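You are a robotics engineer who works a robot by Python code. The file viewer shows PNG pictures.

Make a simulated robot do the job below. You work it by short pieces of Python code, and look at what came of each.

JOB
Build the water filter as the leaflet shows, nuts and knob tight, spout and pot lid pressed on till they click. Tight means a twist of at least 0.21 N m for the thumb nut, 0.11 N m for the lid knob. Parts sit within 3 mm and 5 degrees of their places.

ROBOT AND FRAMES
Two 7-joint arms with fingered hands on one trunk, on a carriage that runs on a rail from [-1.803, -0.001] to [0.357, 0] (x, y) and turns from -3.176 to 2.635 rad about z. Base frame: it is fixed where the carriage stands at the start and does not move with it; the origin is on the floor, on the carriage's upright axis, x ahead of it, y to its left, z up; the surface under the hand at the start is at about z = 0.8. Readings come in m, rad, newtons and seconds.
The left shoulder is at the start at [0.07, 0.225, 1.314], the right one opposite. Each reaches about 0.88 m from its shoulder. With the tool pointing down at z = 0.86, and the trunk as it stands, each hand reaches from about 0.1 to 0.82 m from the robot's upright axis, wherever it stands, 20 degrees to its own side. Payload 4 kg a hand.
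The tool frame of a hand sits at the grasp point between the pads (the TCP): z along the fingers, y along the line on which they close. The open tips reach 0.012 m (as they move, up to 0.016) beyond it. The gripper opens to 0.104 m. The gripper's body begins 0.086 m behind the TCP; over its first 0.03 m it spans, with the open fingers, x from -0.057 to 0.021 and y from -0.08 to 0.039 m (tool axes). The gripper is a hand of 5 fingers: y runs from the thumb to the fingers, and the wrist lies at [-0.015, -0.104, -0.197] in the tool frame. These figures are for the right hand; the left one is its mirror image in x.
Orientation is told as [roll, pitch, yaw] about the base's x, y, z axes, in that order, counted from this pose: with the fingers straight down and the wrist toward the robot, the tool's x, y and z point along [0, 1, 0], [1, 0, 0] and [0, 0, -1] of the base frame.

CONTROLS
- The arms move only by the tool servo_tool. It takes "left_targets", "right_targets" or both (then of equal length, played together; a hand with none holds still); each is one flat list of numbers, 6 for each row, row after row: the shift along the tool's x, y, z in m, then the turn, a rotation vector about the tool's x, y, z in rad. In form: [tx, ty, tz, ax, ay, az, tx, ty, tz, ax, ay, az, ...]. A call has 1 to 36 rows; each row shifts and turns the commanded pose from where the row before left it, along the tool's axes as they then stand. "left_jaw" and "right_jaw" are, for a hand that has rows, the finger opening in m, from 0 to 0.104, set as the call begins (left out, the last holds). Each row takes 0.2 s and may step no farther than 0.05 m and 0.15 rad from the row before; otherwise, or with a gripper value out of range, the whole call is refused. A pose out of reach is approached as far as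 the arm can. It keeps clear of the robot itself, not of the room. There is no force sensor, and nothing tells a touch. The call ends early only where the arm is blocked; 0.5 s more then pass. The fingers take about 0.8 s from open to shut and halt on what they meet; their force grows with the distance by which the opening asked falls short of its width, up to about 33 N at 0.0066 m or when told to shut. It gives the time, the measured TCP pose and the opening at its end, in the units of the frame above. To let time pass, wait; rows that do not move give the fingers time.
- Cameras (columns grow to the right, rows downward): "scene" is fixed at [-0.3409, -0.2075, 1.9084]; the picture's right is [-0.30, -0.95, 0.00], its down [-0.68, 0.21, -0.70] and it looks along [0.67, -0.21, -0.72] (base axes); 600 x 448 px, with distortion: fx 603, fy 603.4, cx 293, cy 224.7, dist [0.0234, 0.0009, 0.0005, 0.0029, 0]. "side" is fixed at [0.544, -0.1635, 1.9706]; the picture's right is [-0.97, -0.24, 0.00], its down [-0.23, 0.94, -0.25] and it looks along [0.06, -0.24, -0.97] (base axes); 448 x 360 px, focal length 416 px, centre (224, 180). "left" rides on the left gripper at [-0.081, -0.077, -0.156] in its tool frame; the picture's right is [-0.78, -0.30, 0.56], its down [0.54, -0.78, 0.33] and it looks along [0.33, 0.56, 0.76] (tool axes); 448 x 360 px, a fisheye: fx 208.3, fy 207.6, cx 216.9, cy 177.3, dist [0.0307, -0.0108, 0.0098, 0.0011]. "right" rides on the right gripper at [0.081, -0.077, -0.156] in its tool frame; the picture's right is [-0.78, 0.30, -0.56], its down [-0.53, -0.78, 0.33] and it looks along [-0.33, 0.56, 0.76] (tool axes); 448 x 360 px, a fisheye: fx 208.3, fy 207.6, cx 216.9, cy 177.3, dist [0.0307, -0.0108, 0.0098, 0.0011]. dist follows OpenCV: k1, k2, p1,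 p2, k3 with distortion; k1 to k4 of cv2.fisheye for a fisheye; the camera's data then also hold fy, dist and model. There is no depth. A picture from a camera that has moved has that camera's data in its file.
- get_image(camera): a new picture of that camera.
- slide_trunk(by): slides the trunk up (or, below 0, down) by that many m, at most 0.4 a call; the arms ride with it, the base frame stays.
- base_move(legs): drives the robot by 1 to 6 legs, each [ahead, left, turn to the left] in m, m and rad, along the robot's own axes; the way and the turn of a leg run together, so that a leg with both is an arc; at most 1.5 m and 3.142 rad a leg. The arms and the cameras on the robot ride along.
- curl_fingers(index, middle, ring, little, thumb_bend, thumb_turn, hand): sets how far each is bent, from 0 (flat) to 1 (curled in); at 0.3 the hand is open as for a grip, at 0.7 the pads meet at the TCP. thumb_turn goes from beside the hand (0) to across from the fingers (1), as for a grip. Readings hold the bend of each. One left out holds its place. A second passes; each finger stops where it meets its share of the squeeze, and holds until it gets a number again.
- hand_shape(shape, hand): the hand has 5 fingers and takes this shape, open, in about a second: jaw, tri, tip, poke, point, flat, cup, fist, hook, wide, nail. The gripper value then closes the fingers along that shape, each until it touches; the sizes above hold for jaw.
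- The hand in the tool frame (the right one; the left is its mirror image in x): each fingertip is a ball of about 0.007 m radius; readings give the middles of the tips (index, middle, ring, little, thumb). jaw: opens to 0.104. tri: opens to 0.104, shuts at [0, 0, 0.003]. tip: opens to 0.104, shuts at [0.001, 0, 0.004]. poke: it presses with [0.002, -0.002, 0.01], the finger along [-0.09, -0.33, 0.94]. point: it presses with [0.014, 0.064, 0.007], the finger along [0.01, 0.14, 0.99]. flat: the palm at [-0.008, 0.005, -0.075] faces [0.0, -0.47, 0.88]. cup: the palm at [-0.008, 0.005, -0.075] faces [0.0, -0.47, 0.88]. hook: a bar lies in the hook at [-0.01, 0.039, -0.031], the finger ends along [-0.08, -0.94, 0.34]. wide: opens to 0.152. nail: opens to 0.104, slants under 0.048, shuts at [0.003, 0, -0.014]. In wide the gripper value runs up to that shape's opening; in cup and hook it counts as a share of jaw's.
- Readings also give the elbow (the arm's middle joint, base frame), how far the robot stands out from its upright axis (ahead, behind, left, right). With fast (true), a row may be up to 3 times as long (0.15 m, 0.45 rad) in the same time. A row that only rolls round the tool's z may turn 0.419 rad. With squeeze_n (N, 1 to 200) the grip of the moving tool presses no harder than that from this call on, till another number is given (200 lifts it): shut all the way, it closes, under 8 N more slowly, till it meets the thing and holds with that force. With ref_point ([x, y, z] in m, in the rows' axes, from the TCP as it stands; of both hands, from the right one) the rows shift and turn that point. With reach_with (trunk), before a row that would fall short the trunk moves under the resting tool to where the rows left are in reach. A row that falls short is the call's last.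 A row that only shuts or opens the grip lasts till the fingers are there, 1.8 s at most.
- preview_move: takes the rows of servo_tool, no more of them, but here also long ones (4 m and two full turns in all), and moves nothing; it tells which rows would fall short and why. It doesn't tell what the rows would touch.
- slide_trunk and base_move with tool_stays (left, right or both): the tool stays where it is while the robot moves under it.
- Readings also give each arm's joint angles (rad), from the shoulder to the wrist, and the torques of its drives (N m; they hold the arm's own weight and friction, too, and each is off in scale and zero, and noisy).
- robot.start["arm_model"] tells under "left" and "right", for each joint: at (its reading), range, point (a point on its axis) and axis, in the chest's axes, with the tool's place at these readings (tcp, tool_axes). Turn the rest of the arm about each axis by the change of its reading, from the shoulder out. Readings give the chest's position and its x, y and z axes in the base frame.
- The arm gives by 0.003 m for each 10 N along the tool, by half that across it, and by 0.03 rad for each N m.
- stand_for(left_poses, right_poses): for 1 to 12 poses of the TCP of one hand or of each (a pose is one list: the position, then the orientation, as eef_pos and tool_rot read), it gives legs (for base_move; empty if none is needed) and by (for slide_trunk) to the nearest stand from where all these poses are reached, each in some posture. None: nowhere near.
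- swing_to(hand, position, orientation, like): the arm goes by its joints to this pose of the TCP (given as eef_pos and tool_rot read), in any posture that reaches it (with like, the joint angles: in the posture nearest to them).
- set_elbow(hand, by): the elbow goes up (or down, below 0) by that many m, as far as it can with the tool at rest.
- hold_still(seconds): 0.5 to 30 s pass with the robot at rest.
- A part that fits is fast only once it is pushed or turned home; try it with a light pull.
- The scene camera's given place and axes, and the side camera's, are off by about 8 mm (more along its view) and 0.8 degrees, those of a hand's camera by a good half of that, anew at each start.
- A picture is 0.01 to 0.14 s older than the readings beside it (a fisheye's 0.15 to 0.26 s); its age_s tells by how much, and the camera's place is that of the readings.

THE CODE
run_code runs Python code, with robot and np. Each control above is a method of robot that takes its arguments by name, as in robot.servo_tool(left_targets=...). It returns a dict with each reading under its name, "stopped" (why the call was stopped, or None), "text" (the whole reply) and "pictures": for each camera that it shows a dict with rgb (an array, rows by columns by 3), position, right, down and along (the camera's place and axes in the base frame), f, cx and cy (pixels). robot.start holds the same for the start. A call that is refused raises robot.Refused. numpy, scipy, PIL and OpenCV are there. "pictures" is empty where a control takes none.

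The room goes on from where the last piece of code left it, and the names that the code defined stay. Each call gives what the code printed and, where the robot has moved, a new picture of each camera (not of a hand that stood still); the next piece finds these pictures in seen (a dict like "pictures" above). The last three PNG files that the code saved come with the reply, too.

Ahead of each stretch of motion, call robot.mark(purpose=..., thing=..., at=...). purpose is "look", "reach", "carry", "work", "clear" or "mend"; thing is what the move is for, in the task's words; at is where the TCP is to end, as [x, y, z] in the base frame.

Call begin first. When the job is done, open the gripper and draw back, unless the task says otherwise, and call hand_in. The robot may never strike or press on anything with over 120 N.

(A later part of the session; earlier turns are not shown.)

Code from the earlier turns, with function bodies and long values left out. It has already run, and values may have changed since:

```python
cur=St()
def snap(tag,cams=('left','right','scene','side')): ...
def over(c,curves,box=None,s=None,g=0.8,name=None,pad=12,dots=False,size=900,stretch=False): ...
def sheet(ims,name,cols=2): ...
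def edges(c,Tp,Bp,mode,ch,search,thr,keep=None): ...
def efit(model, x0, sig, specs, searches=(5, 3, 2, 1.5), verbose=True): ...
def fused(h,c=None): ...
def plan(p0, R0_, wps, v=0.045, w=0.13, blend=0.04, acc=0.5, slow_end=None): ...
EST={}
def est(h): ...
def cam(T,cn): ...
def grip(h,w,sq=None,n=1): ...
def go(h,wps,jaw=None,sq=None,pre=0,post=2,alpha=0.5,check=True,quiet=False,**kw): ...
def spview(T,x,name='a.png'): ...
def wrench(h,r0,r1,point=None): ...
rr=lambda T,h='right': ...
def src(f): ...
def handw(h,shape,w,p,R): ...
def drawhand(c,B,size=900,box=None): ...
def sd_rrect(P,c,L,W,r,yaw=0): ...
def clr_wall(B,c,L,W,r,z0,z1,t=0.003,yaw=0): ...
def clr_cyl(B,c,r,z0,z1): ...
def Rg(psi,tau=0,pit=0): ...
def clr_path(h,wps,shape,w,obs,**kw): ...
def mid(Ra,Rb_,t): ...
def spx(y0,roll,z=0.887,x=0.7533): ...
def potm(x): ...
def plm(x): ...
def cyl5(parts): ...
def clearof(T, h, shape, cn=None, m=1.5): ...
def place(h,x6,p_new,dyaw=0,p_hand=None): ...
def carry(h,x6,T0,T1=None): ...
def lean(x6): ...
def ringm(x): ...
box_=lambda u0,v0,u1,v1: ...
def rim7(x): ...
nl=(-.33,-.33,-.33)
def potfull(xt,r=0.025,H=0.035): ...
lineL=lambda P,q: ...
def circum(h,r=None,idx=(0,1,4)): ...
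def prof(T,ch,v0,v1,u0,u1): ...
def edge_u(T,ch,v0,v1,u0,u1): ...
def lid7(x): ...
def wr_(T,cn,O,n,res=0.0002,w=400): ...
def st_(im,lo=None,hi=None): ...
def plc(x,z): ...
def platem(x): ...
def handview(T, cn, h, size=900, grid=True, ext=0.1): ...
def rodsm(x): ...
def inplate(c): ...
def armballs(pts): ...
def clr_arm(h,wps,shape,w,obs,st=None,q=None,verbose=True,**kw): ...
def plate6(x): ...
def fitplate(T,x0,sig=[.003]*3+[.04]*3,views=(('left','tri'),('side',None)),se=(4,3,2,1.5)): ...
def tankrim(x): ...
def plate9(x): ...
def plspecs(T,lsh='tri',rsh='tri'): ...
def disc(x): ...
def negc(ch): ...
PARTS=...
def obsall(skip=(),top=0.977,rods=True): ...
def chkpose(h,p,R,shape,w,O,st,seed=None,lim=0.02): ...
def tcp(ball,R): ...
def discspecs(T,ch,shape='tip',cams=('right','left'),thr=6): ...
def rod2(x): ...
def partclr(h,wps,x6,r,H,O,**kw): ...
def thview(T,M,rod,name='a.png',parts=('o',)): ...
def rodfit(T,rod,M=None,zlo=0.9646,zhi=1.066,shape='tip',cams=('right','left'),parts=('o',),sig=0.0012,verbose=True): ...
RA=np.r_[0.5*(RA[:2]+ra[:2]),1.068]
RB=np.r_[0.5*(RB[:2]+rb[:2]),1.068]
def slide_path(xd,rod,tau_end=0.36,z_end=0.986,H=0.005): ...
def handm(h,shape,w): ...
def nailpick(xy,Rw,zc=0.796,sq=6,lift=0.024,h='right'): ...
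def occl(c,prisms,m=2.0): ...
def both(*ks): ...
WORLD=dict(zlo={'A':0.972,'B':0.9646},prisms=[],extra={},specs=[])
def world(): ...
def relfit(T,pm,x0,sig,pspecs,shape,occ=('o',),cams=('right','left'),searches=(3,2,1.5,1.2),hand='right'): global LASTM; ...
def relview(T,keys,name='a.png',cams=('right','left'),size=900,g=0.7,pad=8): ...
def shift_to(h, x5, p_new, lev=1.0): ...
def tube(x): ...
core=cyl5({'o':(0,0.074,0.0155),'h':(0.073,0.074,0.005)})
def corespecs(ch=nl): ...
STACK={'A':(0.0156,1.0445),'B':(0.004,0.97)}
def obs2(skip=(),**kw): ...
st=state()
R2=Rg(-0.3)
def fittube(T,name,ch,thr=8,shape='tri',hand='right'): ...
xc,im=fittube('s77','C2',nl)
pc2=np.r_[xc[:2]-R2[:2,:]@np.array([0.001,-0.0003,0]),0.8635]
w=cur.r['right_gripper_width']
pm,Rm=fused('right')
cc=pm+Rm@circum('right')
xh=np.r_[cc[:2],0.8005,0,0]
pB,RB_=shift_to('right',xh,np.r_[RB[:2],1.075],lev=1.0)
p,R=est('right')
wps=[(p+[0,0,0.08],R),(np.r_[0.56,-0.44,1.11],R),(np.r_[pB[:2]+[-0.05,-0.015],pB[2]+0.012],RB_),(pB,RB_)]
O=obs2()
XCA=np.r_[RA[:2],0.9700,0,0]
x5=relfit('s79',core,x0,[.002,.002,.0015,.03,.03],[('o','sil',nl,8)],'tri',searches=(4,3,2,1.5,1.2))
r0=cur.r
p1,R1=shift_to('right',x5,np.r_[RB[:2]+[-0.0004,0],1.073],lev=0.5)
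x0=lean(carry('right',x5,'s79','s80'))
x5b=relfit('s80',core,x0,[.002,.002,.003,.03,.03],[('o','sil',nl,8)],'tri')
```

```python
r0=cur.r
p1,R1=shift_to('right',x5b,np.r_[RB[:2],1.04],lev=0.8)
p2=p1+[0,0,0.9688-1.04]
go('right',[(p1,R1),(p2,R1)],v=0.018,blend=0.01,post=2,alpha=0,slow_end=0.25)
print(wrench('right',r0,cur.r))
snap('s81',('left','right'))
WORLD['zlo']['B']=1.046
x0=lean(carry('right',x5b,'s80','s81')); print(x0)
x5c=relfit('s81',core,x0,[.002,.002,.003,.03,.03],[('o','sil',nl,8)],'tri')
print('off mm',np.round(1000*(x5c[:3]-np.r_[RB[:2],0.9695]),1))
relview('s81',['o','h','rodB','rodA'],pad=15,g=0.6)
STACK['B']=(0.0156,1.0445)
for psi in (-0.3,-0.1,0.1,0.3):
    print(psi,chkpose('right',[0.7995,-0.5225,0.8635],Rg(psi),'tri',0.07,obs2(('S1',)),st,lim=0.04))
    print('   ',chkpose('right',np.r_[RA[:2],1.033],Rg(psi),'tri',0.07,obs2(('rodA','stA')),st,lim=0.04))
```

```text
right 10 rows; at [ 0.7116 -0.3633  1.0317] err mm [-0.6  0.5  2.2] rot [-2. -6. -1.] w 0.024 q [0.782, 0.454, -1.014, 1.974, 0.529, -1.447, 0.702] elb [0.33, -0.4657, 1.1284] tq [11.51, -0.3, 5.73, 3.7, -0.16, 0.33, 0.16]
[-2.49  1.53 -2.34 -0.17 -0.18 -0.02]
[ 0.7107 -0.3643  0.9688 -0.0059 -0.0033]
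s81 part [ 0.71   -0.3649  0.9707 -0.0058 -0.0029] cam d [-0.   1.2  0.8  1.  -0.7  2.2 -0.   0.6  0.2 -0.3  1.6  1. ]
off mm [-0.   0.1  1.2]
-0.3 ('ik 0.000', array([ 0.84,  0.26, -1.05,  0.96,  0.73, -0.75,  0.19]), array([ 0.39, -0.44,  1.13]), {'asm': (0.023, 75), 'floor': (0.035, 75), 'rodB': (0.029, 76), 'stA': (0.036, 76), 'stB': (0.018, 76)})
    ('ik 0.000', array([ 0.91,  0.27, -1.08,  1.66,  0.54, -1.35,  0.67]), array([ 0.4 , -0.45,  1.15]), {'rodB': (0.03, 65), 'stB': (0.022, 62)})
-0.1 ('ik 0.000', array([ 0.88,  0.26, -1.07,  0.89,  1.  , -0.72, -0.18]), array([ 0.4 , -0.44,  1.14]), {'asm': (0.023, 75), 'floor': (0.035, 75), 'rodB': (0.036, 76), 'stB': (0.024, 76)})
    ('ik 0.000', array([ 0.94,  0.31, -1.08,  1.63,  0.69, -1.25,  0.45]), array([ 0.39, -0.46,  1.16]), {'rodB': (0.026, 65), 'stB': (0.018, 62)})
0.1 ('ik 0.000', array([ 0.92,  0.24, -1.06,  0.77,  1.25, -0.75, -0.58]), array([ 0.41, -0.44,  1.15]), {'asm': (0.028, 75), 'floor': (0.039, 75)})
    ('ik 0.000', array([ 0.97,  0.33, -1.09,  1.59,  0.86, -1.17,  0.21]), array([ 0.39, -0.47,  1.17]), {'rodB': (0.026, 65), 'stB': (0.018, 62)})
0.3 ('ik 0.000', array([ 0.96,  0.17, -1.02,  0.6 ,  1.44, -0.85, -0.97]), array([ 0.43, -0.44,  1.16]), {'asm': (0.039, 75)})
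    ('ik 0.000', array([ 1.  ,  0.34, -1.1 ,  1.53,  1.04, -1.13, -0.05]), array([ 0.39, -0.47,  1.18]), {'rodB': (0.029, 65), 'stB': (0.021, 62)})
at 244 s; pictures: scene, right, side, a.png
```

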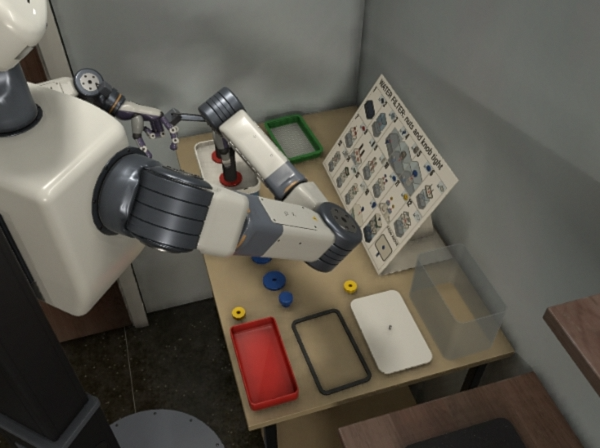

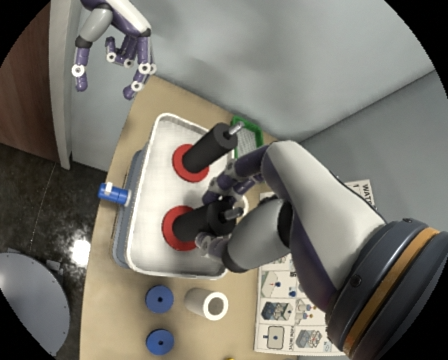

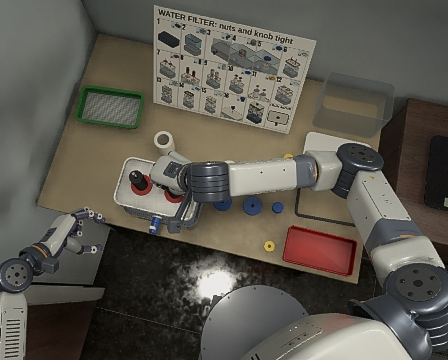

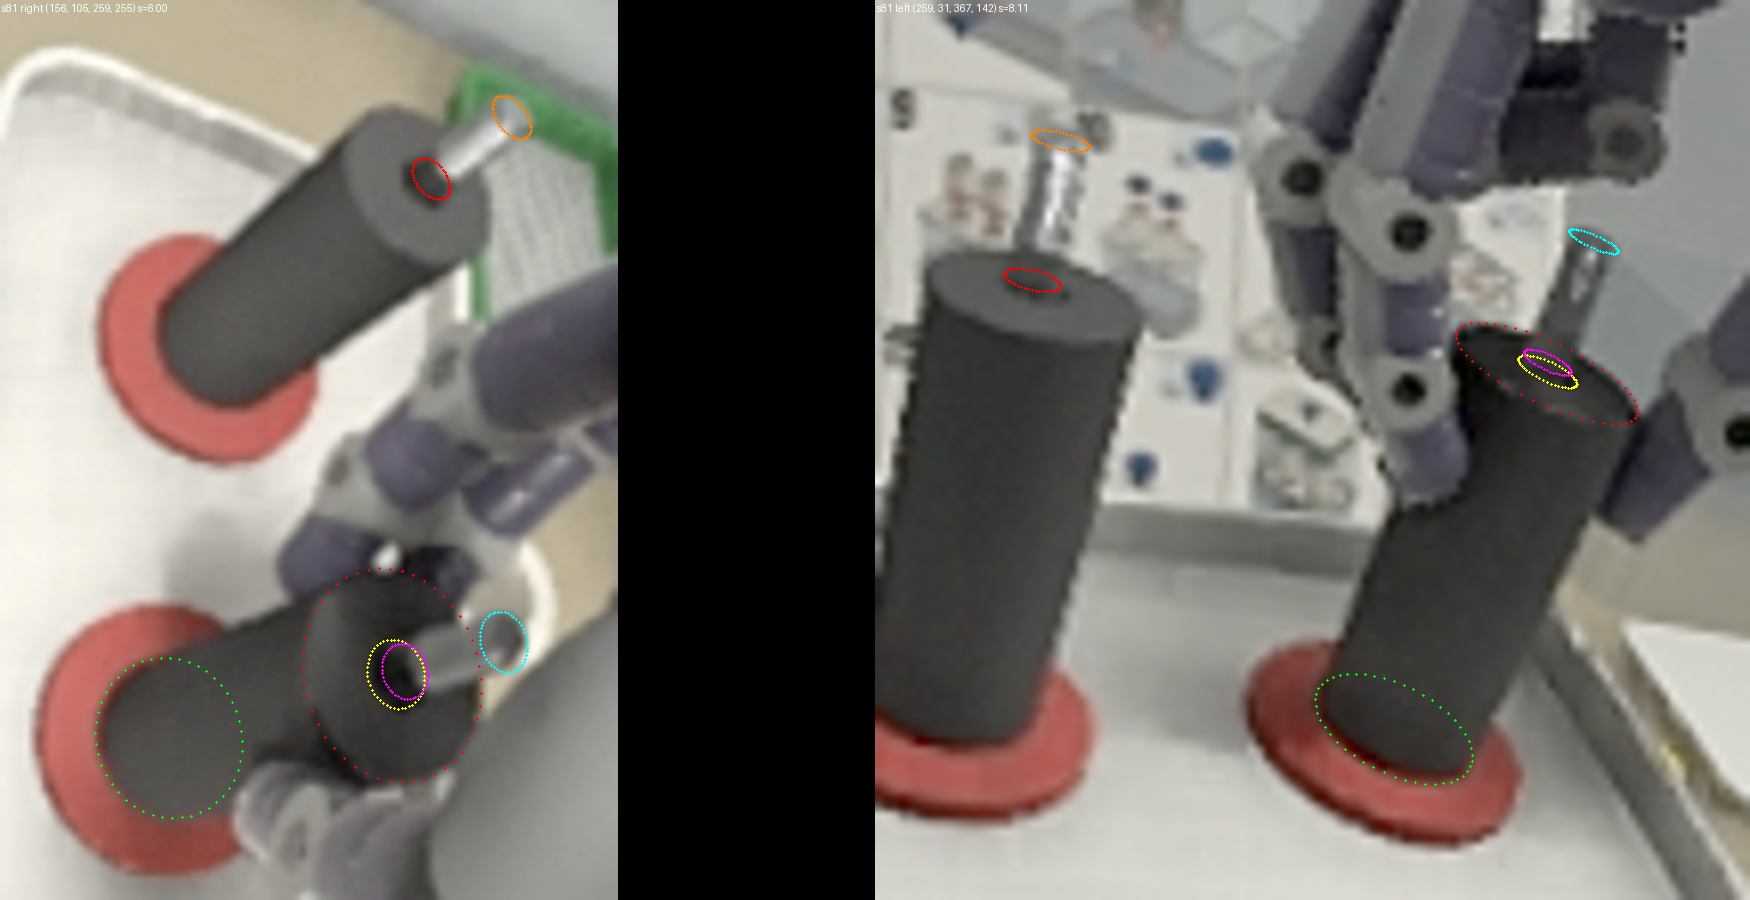

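```python
p,R=est('right'); O=obs2()
R2=Rg(0.0); ps1=np.array([0.7995,-0.5225,0.8635])
wps=[(np.r_[p[:2],1.10],R),(np.r_[0.76,-0.50,1.08],R2),(np.r_[ps1[:2]+[0,-0.005],0.98],R2),(ps1+[0,0,0.035],R2)]
q=clr_arm('right',wps,'tri',0.07,O,blend=0.04)
```

```text
right ikerr 0.000 qend [ 0.91  0.3  -1.03  0.96  1.06 -0.82 -0.29] q6 max 1.47 q4 max 1.99 elb [ 0.39 -0.46  1.15] {'rodA': (0.016, 3, array([ 0.712, -0.364,  1.039])), 'rodB': (0.016, 24, array([ 0.712, -0.364,  1.039])), 'S1': (0.02, 17, array([ 0.8  , -0.522,  0.899])), 'stA': (0.013, 6, array([ 0.712, -0.364,  1.039])), 'stB': (0.019, 60, array([ 0.712, -0.364,  1.039]))}
at 244 s; pictures: none, as the robot has not moved
```

```python
robot.mark(purpose='clear',thing='second black core',at=[0.711,-0.364,1.10])
grip('right',0.068,n=1)
robot.mark(purpose='reach',thing='first white shell',at=[float(v) for v in ps1])
go('right',wps,blend=0.04,post=2,alpha=0.5,v=0.048)
snap('s82')
xc,im=fittube('s82','S1','lum',thr=6); im.save('a.png')
```

```text
right grip w 0.0679 tips [[0.0093, 0.0422, 0.0037], [-0.0079, 0.0406, 0.0041], [-0.0253, -0.0067, -0.056], [-0.0363, -0.0083, -0.0612], [-0.0005, -0.0422, 0.0032]] bend [0.44, 0.44, 0.96, 0.96, 0.45, 0.99] pos [0.7114, -0.3642, 1.0302] None
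right 12 rows; at [ 0.7984 -0.5209  0.9004] err mm [-1.1  1.6  1.9] rot [ 1. -1. -2.] w 0.0679 q [0.859, 0.283, -0.92, 0.99, 0.986, -0.866, -0.316] elb [0.3889, -0.4447, 1.1356] tq [17.79, 0.0, 5.56, 5.8, 0.12, 0.77, 0.23]
x [ 0.7983 -0.5224  0.8746  0.0259  0.0168] 
sd [0.0002 0.0002 0.0003 0.0001 0.0001] 
 [('s82', 'right', 'o', 50, 0.31), ('s82', 'right', 'h', 47, 0.17)]
at 248 s; pictures: scene, right, side, a.png
```

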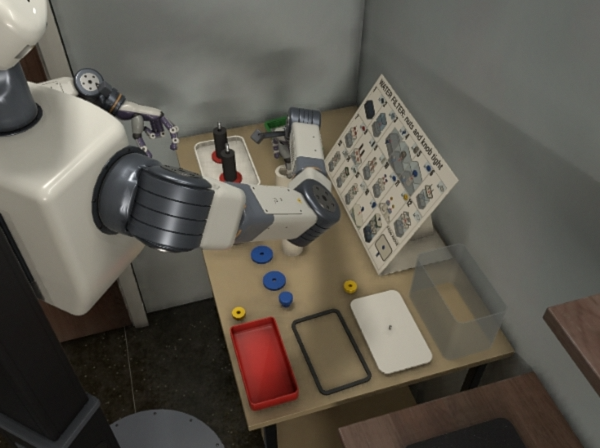

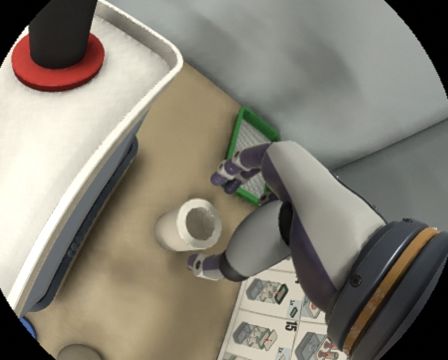

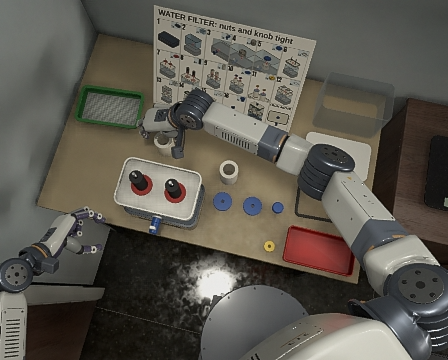

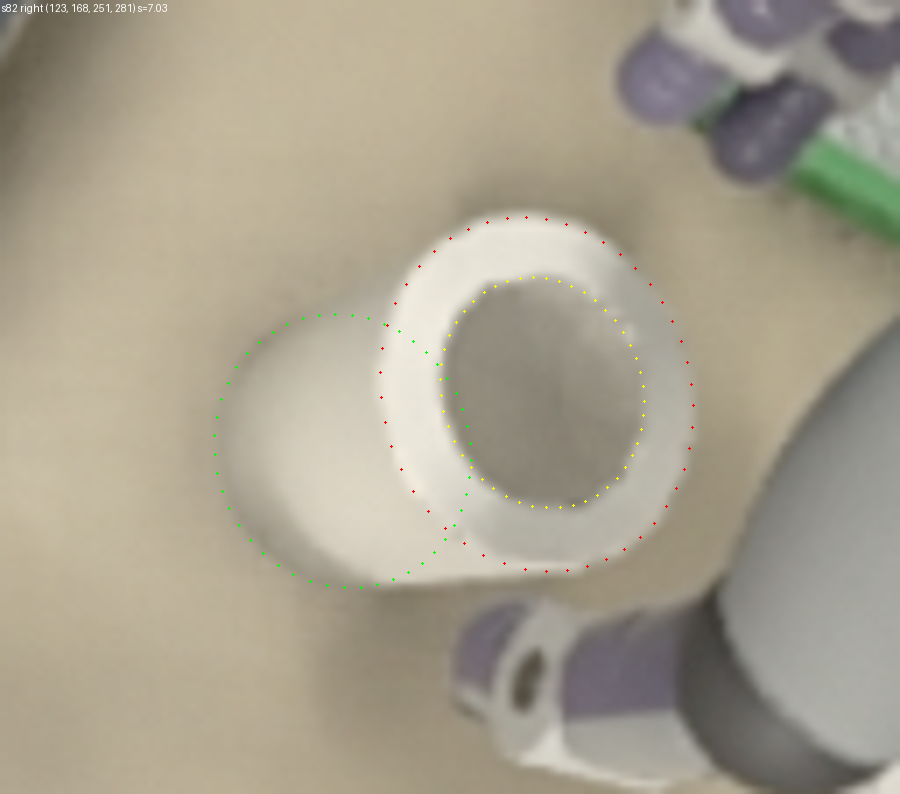

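```python
ps1=np.r_[xc[:2],0.8625]
go('right',[(ps1,R2)],v=0.015,post=1,alpha=0.5)
grip('right',0.0,sq=14,n=1)
w=cur.r['right_gripper_width']; print('circum',circum('right'))
assert 0.04<w<0.053
del PARTS['S1']
pm,Rm=fused('right'); EST['right']=(pm,Rm); cc=pm+Rm@circum('right'); print(cc)
shell=cyl5({'o':(0,0.074,0.0257),'h':(0.073,0.074,0.0168)})
snap('s83',('right',))
c=cam('s83','right'); kh=clearof('s83','right','tri',m=3)
xh=efit(shell,np.r_[cc[:2],0.8005,0,0],[.002,.002,.0005,.03,.03],[(c,'o','sil','lum',6,kh),(c,'h','top',nl,4,kh)])
M=shell(xh); over(c,list(M['o'])+[M['h'][0]],pad=30,g=0.8,name='a.png')
pA,RA_=shift_to('right',xh,np.r_[RA[:2],1.076],lev=1.0)
p,R=est('right')
wps=[(p+[0,-0.003,0.10],R),(np.r_[p[0],p[1]+0.03,1.12],RA_),(np.r_[pA[:2]+[0,-0.05],pA[2]+0.012],RA_),(pA,RA_)]
O=obs2()
q=clr_arm('right',wps,'tri',0.046,O,blend=0.05)
partclr('right',wps,xh,0.0257,0.074,{k:v for k,v in O.items() if k!='table'},blend=0.05)
```

```text
right 5 rows; at [ 0.7997 -0.5213  0.862 ] err mm [ 1.4  1.1 -0.5] rot [ 1.  0. -2.] w 0.0679 q [0.84, 0.227, -0.913, 0.852, 1.018, -0.785, -0.417] elb [0.399, -0.4325, 1.1285] tq [17.63, -0.57, 5.22, 5.92, 0.15, 0.79, 0.27]
right grip w 0.0459 tips [[0.0089, 0.027, 0.0052], [-0.0091, 0.0291, 0.0039], [-0.0246, -0.0065, -0.0564], [-0.0363, -0.0083, -0.0612], [0.0008, -0.0355, 0.003]] bend [0.54, 0.53, 0.95, 0.96, 0.51, 1.0] pos [0.7995, -0.5213, 0.8626] None
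circum [-0.0037 -0.0031  0.0035]
[ 0.7967 -0.5251  0.859 ]
x [ 0.798  -0.5258  0.8006 -0.0427 -0.0078] 
sd [0.0005 0.0004 0.0005 0.005  0.0069] 
 [('s83', 'right', 'o', 19, 0.2), ('s83', 'right', 'h', 34, 0.32)]
right ikerr 0.000 qend [ 1.29  0.38 -1.23  1.65  1.08 -1.23  0.48] q6 max 1.24 q4 max 1.65 elb [ 0.41 -0.5   1.26] {'asm': (0.033, 75, array([ 0.8  , -0.522,  0.872])), 'stB': (0.031, 76, array([ 0.8  , -0.522,  0.872]))}
part {'rodA': (0.015, array([ 0.798, -0.378,  1.141]))}
at 250 s; pictures: scene, right, side, a.png
```

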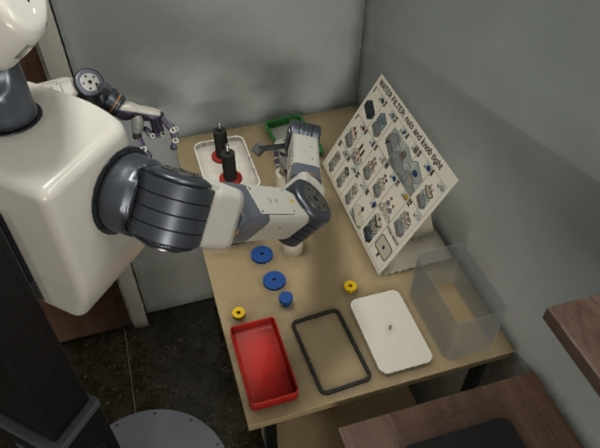

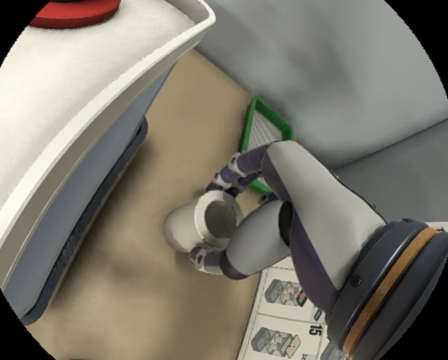

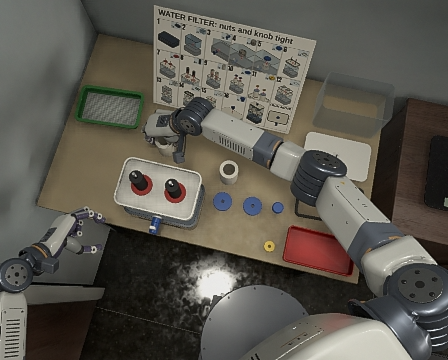

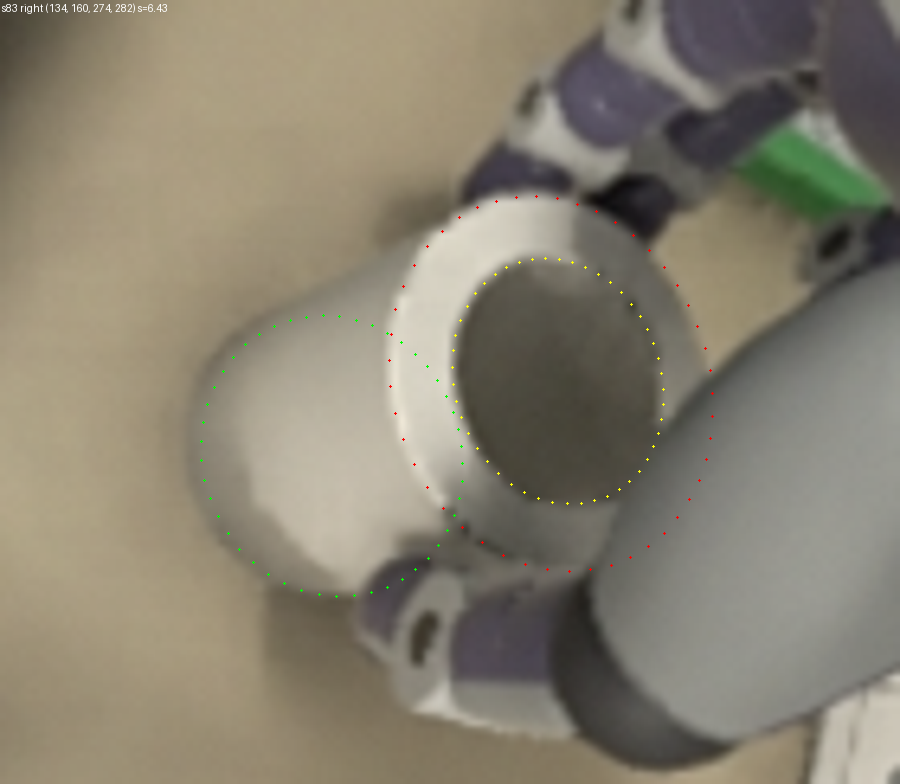

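```python
xh=np.r_[0.7974,-0.5226,0.8005,0,0]
pA,RA_=shift_to('right',xh,np.r_[RA[:2],1.051],lev=1.0)
p,R=est('right')
wps=[(p+[0,-0.003,0.10],R),(np.r_[p[0],p[1]+0.03,1.135],RA_),(np.r_[pA[:2]+[0,-0.035],pA[2]+0.042],RA_),(pA+[0,0,0.036],RA_),(pA,RA_)]
partclr('right',wps,xh,0.0257,0.074,{k:v for k,v in O.items() if k!='table'},blend=0.025)
ps=plan(p,R,wps,blend=0.025,slow_end=0.25); print(np.round([a[0]-pA for a in ps[-7:]],4))
```

```text
part {'rodA': (0.02, array([ 0.799, -0.371,  1.142])), 'stA': (0.012, array([ 0.799, -0.364,  1.113]))}
[[ 0.0013 -0.1332 -0.0103]
 [ 0.0011 -0.1141  0.0225]
 [ 0.0005 -0.073   0.0338]
 [ 0.0001 -0.0297  0.0394]
 [ 0.     -0.0056  0.0284]
 [ 0.      0.      0.011 ]
 [ 0.      0.      0.    ]]
at 250 s; pictures: none, as the robot has not moved
```

```python
robot.mark(purpose='carry',thing='first white shell',at=[0.798,-0.365,1.033])
go('right',wps,blend=0.025,post=3,alpha=0.5,slow_end=0.25)
snap('s84')
XCA=np.r_[RA[:2],0.9702,0,0]; XCB=np.r_[RB[:2],0.9702,0,0]
WORLD['prisms']=[core(XCA)['o'],core(XCB)['o']]
WORLD['extra']={'cA':core(XCA)['o'],'cB':core(XCB)['o']}
WORLD['specs']=[('cA','sil',nl,8),('cB','sil',nl,8)]
WORLD['zlo']={'A':1.07,'B':1.046}
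x0=lean(carry('right',xh,'s83','s84')); print(x0)
sheet([over(cam('s84',cn),list(shell(x0)['o'])+[shell(x0)['h'][0]]+list(core(XCA)['o']),pad=15,g=0.8) for cn in ('right','left')],'a.png')
```

```text
right 15 rows; at [ 0.7965 -0.3664  1.1128] err mm [-2.  -2.  -0.2] rot [ 1. -1. -0.] w 0.0411 q [1.042, 0.293, -0.976, 1.677, 0.845, -1.388, 0.342] elb [0.4066, -0.4685, 1.1859] tq [17.83, -1.49, 7.83, 4.04, -0.21, 0.87, 0.22]
[ 0.7941 -0.3675  1.0508  0.0006 -0.001 ]
at 254 s; pictures: scene, right, side, a.png
```

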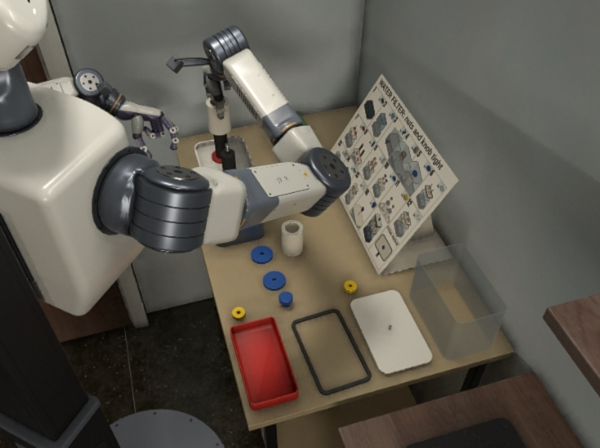

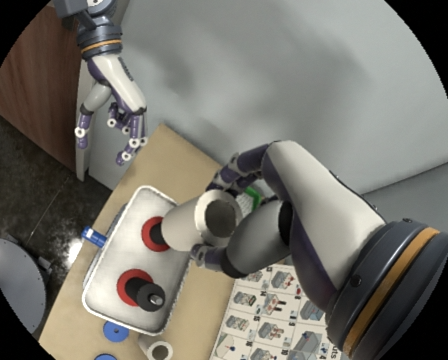

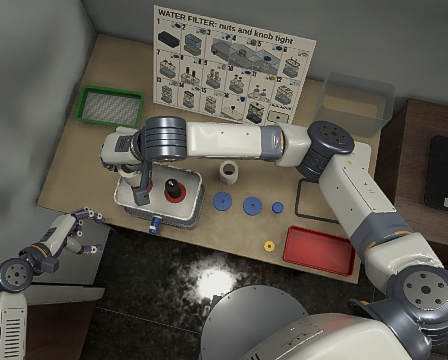

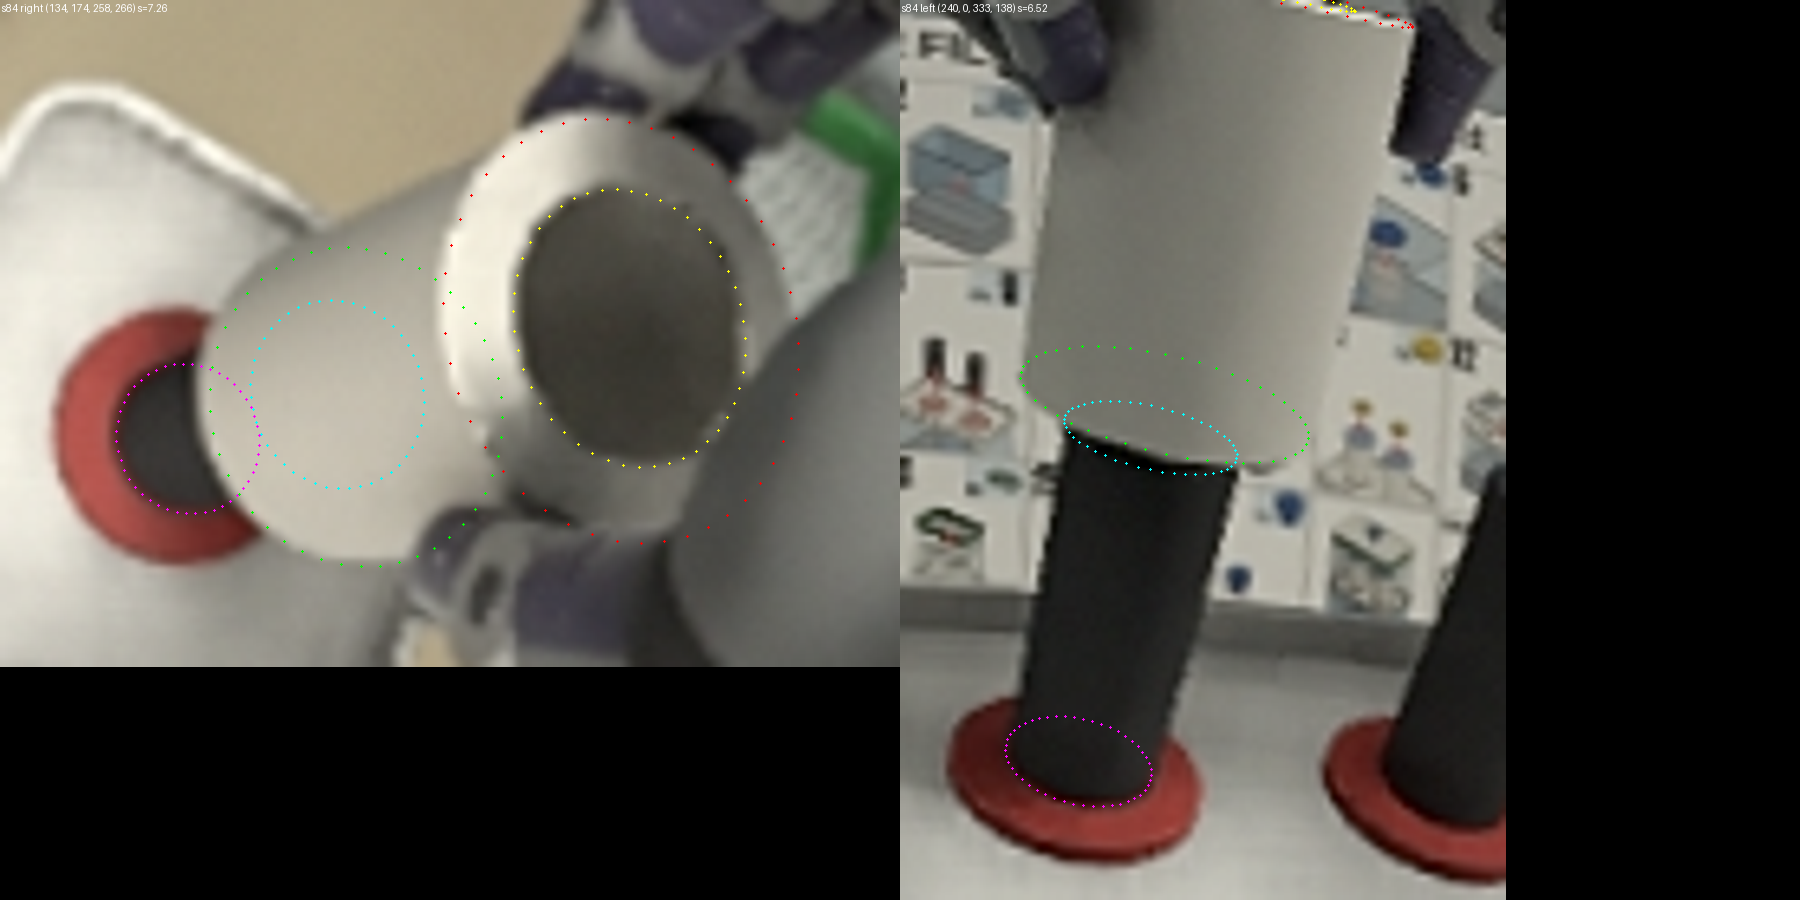

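```python
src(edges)
x5=relfit('s84',shell,x0,[.002,.002,.001,.03,.03],[('o','sil','lum',6),('o','sil',nl,6),('h','top',nl,5)],'tri',searches=(3,2,1.5,1.2))
print('off mm',np.round(1000*(x5[:3]-np.r_[RA[:2],1.0442]),1),circum('right'))
relview('s84',['o','h','cA'],pad=15,g=0.8)
```

```text
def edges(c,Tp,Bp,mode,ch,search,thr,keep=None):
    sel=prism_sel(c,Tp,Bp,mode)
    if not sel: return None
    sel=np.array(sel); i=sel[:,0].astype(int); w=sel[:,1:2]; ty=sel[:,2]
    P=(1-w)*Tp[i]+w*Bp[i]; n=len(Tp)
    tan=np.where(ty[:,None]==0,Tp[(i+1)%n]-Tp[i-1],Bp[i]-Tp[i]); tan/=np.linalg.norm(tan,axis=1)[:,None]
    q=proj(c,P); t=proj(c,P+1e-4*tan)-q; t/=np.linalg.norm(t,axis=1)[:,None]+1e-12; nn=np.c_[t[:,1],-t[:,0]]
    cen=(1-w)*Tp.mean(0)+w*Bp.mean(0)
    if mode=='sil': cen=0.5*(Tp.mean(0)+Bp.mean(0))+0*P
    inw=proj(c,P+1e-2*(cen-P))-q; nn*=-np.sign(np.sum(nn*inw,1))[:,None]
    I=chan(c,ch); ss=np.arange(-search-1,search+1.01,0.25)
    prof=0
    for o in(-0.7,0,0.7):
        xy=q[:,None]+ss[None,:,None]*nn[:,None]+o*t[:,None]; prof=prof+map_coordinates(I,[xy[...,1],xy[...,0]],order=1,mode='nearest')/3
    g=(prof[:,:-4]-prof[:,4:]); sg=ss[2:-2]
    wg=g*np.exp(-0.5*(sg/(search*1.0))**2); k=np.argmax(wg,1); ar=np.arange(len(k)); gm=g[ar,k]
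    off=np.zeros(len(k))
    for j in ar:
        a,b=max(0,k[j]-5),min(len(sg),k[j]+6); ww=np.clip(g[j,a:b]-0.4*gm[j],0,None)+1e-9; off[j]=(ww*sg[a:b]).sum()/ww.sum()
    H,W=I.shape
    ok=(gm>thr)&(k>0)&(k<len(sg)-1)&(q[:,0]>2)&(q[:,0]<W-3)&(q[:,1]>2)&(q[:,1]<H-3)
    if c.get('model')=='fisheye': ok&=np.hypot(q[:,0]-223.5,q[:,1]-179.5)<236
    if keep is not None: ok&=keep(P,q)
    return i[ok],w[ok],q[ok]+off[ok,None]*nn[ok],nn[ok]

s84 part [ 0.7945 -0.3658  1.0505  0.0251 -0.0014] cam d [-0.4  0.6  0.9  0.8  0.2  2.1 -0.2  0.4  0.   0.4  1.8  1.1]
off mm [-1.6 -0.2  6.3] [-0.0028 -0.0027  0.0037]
at 254 s; pictures: a.png
```

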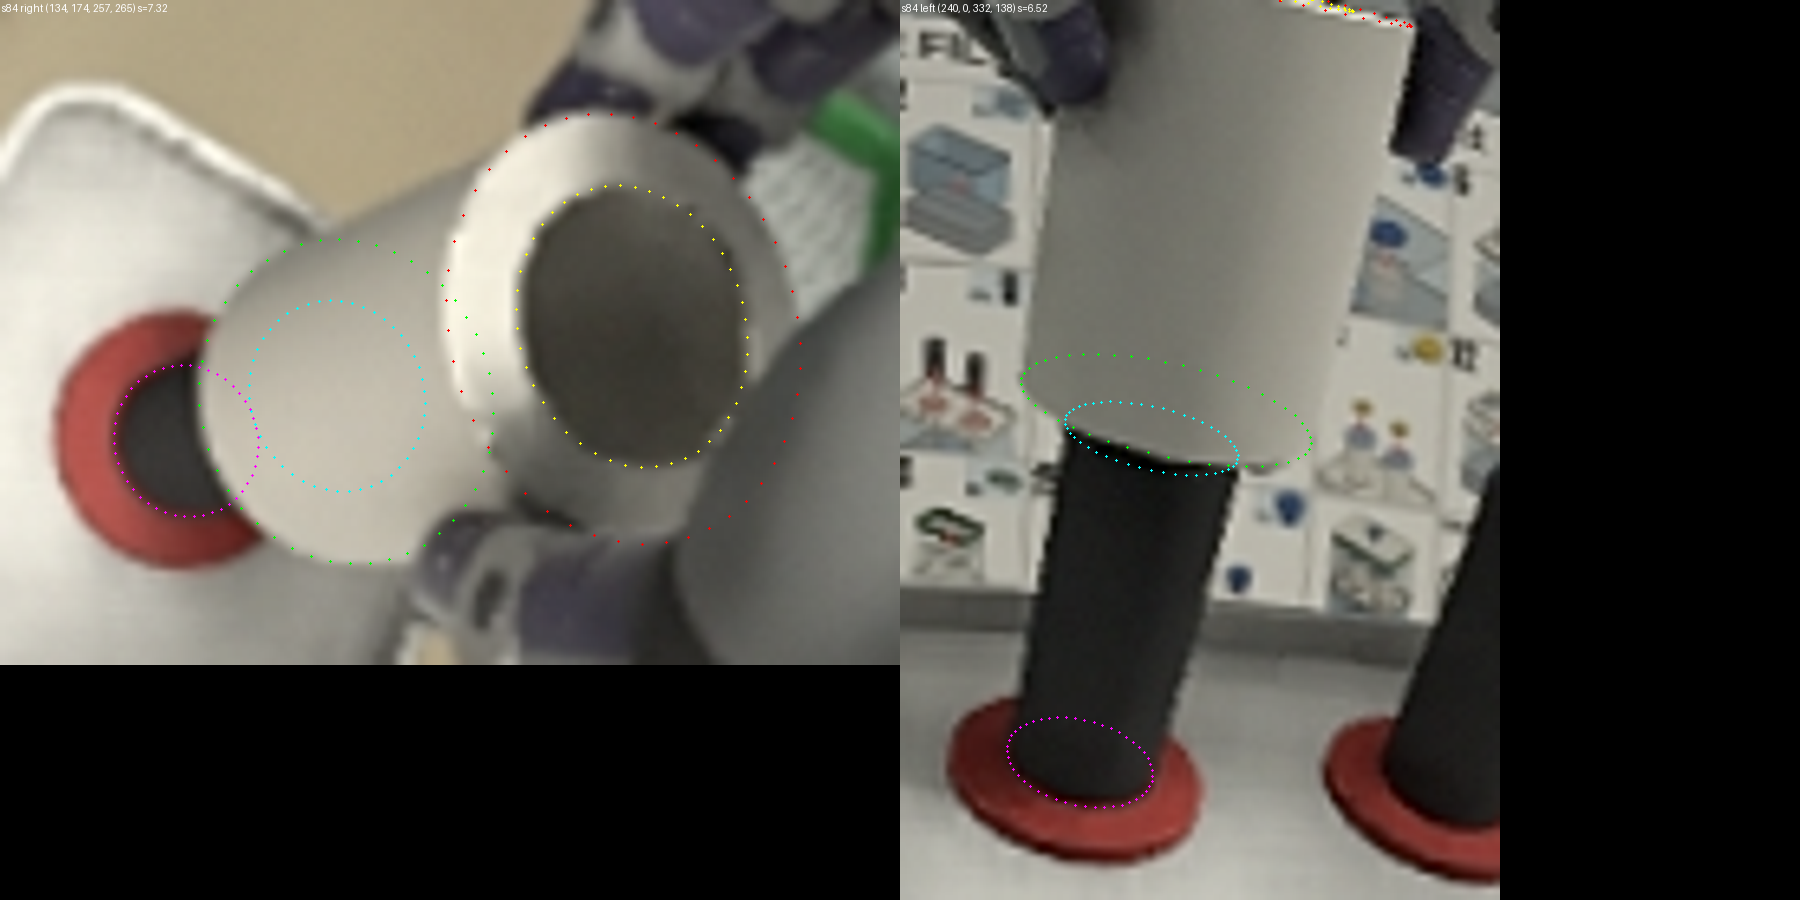

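```python
r0=cur.r
p1,R1=shift_to('right',x5,np.r_[RA[:2],1.048],lev=0.7)
go('right',[(p1,R1),(p1+[0,0,-0.011],R1)],v=0.004,blend=0,post=2,alpha=0)
print(wrench('right',r0,cur.r))
snap('s85',('left','right'))
x0=lean(carry('right',x5,'s84','s85')); print(x0)
SSP=[('o','sil','lum',6),('o','sil',nl,6),('h','top',nl,5)]
x5b=relfit('s85',shell,x0,[.002,.002,.003,.03,.03],SSP,'tri')
print('off mm',np.round(1000*(x5b[:3]-np.r_[RA[:2],1.0442]),1))
relview('s85',['o','h','cA'],pad=15,g=0.8)
```

```text
right 7 rows; at [ 0.7977 -0.3639  1.0993] err mm [-1.5  0.1 -0. ] rot [ 3. -4.  5.] w 0.0411 q [1.023, 0.293, -0.993, 1.677, 0.813, -1.363, 0.337] elb [0.4076, -0.4721, 1.1786] tq [17.22, -1.47, 7.68, 4.37, -0.27, 0.88, 0.22]
[-0.33  0.44 -0.41 -0.1  -0.12 -0.06]
[ 0.7959 -0.3642  1.037   0.0104 -0.0042]
s85 part [ 0.7962 -0.3647  1.0365  0.0149 -0.0049] cam d [-0.5  1.1  1.3  1.9 -0.   1.  -0.4  0.9  0.4 -0.5  1.6 -0.2]
off mm [ 0.1  0.8 -7.7]
at 255 s; pictures: scene, right, side, a.png
```

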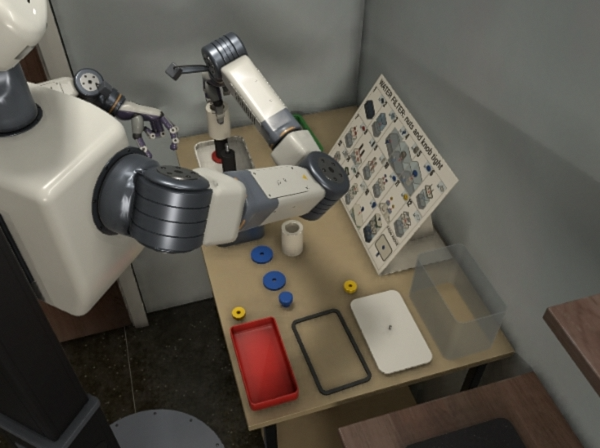

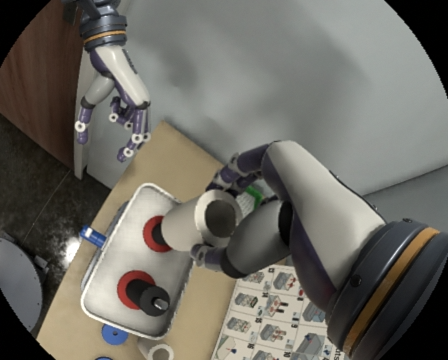

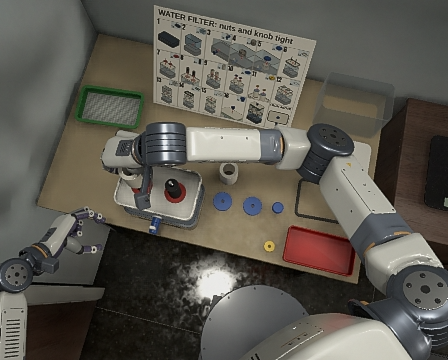

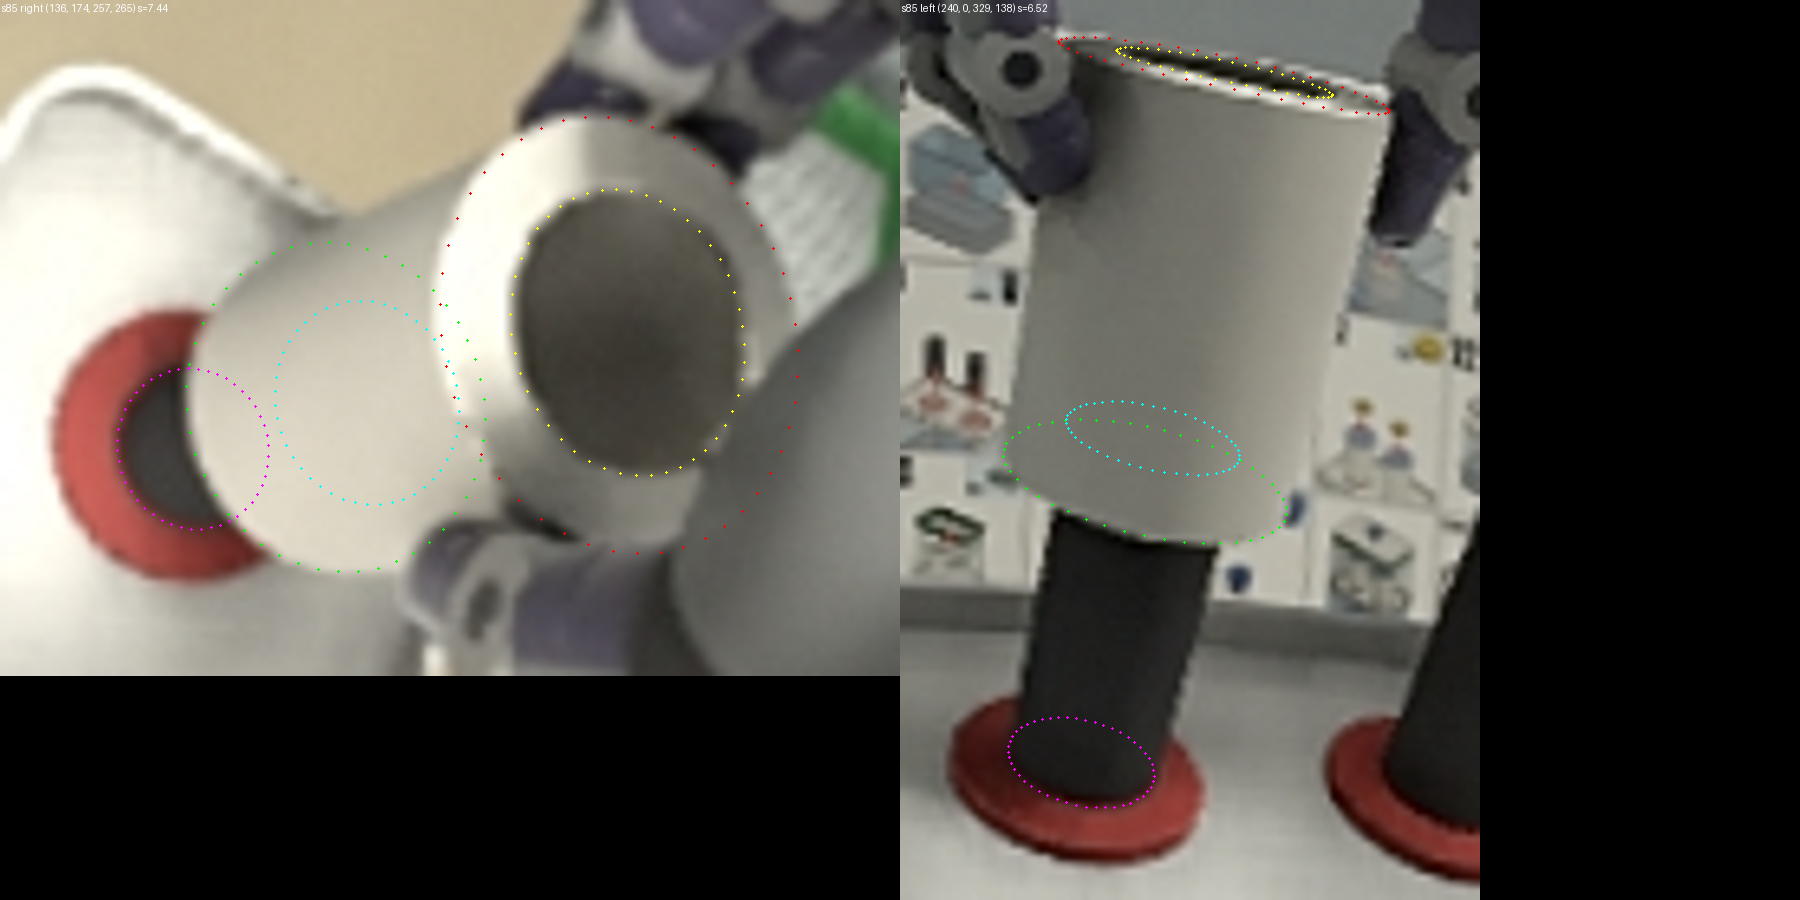

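```python
r0=cur.r
p1,R1=shift_to('right',x5b,np.r_[RA[:2],1.02],lev=0.8)
p2=p1+[0,0,0.9688-1.02]
go('right',[(p1,R1),(p2,R1)],v=0.016,blend=0.01,post=2,alpha=0,slow_end=0.25)
print(wrench('right',r0,cur.r))
snap('s86',('left','right'))
WORLD['zlo']['A']=1.046; WORLD['extra'].pop('cA'); WORLD['specs']=[('cB','sil',nl,8)]
x0=lean(carry('right',x5b,'s85','s86')); print(x0)
x5c=relfit('s86',shell,x0,[.002,.002,.003,.03,.03],SSP[:2],'tri')
print('off mm',np.round(1000*(x5c[:3]-np.r_[RA[:2],0.9702]),1))
relview('s86',['o','h','rodA'],pad=15,g=0.8)
STACK['A']=(0.026,1.0445)
for psi in (-0.9,-0.6,-0.3,0.0):
    print(psi,chkpose('right',[0.5997,-0.481,0.8635],Rg(psi),'tri',0.07,obs2(('S2',)),st,lim=0.04))
    print('   ',chkpose('right',np.r_[RB[:2],1.033],Rg(psi),'tri',0.062,obs2(('rodB','stB')),st,lim=0.04))
    print('   ',chkpose('right',np.r_[RB[:2],1.15],Rg(psi),'tri',0.062,obs2(('rodB','stB')),st,lim=0.04))
```

```text
right 9 rows; at [ 0.7993 -0.364   1.0328] err mm [-0.1  0.1  1.2] rot [ 1. -4.  6.] w 0.0411 q [0.925, 0.295, -1.047, 1.621, 0.724, -1.243, 0.311] elb [0.3956, -0.4566, 1.1514] tq [15.64, -2.32, 7.17, 4.42, -0.07, 0.61, 0.24]
[-0.77  1.24 -1.12 -0.1   0.04 -0.07]
[ 0.7975 -0.3657  0.97    0.0011 -0.0007]
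s86 part [ 0.7972 -0.3653  0.9709 -0.0044 -0.0067] cam d [-0.2  1.4  1.4  0.8  0.7  1.4 -0.2  0.5  0.3 -0.3  1.   0.6]
off mm [1.1 0.3 0.7]
-0.9 ('ik 0.000', array([ 0.38,  0.65, -0.92,  1.81,  0.11, -1.21,  1.13]), array([ 0.2 , -0.43,  1.09]), {'asm': (0.037, 75)})
    ('ik 0.000', array([ 0.76,  0.29, -1.05,  1.94,  0.21, -1.82,  1.21]), array([ 0.37, -0.43,  1.11]), {'stA': (0.024, 6)})
    ('ik 0.000', array([ 1.26,  0.37, -1.24,  2.  ,  0.71, -1.9 ,  1.49]), array([ 0.41, -0.5 ,  1.25]), {})
-0.6 ('ik 0.000', array([ 0.41,  0.73, -0.95,  1.8 ,  0.28, -0.99,  0.85]), array([ 0.19, -0.45,  1.11]), {})
    ('ik 0.000', array([ 0.79,  0.39, -1.06,  1.98,  0.36, -1.61,  1.  ]), array([ 0.34, -0.45,  1.13]), {'rodA': (0.029, 3), 'stA': (0.013, 6)})
    ('ik 0.000', array([ 1.06,  0.37, -1.01,  2.04,  0.62, -1.82,  1.05]), array([ 0.39, -0.49,  1.2 ]), {})
-0.3 ('ik 0.000', array([ 0.45,  0.79, -0.97,  1.76,  0.54, -0.81,  0.47]), array([ 0.18, -0.46,  1.13]), {})
    ('ik 0.000', array([ 0.81,  0.48, -1.05,  1.98,  0.54, -1.41,  0.73]), array([ 0.32, -0.47,  1.14]), {'rodA': (0.021, 3), 'stA': (0.007, 6)})
    ('ik 0.000', array([ 1.06,  0.46, -0.99,  2.04,  0.78, -1.62,  0.79]), array([ 0.36, -0.5 ,  1.2 ]), {})
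0.0 ('ik 0.000', array([ 0.53,  0.82, -1.02,  1.68,  0.9 , -0.71, -0.02]), array([ 0.19, -0.48,  1.14]), {'asm': (0.037, 3), 'floor': (0.037, 3)})
    ('ik 0.000', array([ 0.83,  0.53, -1.04,  1.93,  0.76, -1.26,  0.4 ]), array([ 0.31, -0.48,  1.15]), {'rodA': (0.022, 12), 'stA': (0.008, 15)})
    ('ik 0.000', array([ 1.07,  0.51, -0.97,  1.99,  0.97, -1.47,  0.47]), array([ 0.35, -0.51,  1.21]), {})
at 257 s; pictures: scene, right, side, a.png
```

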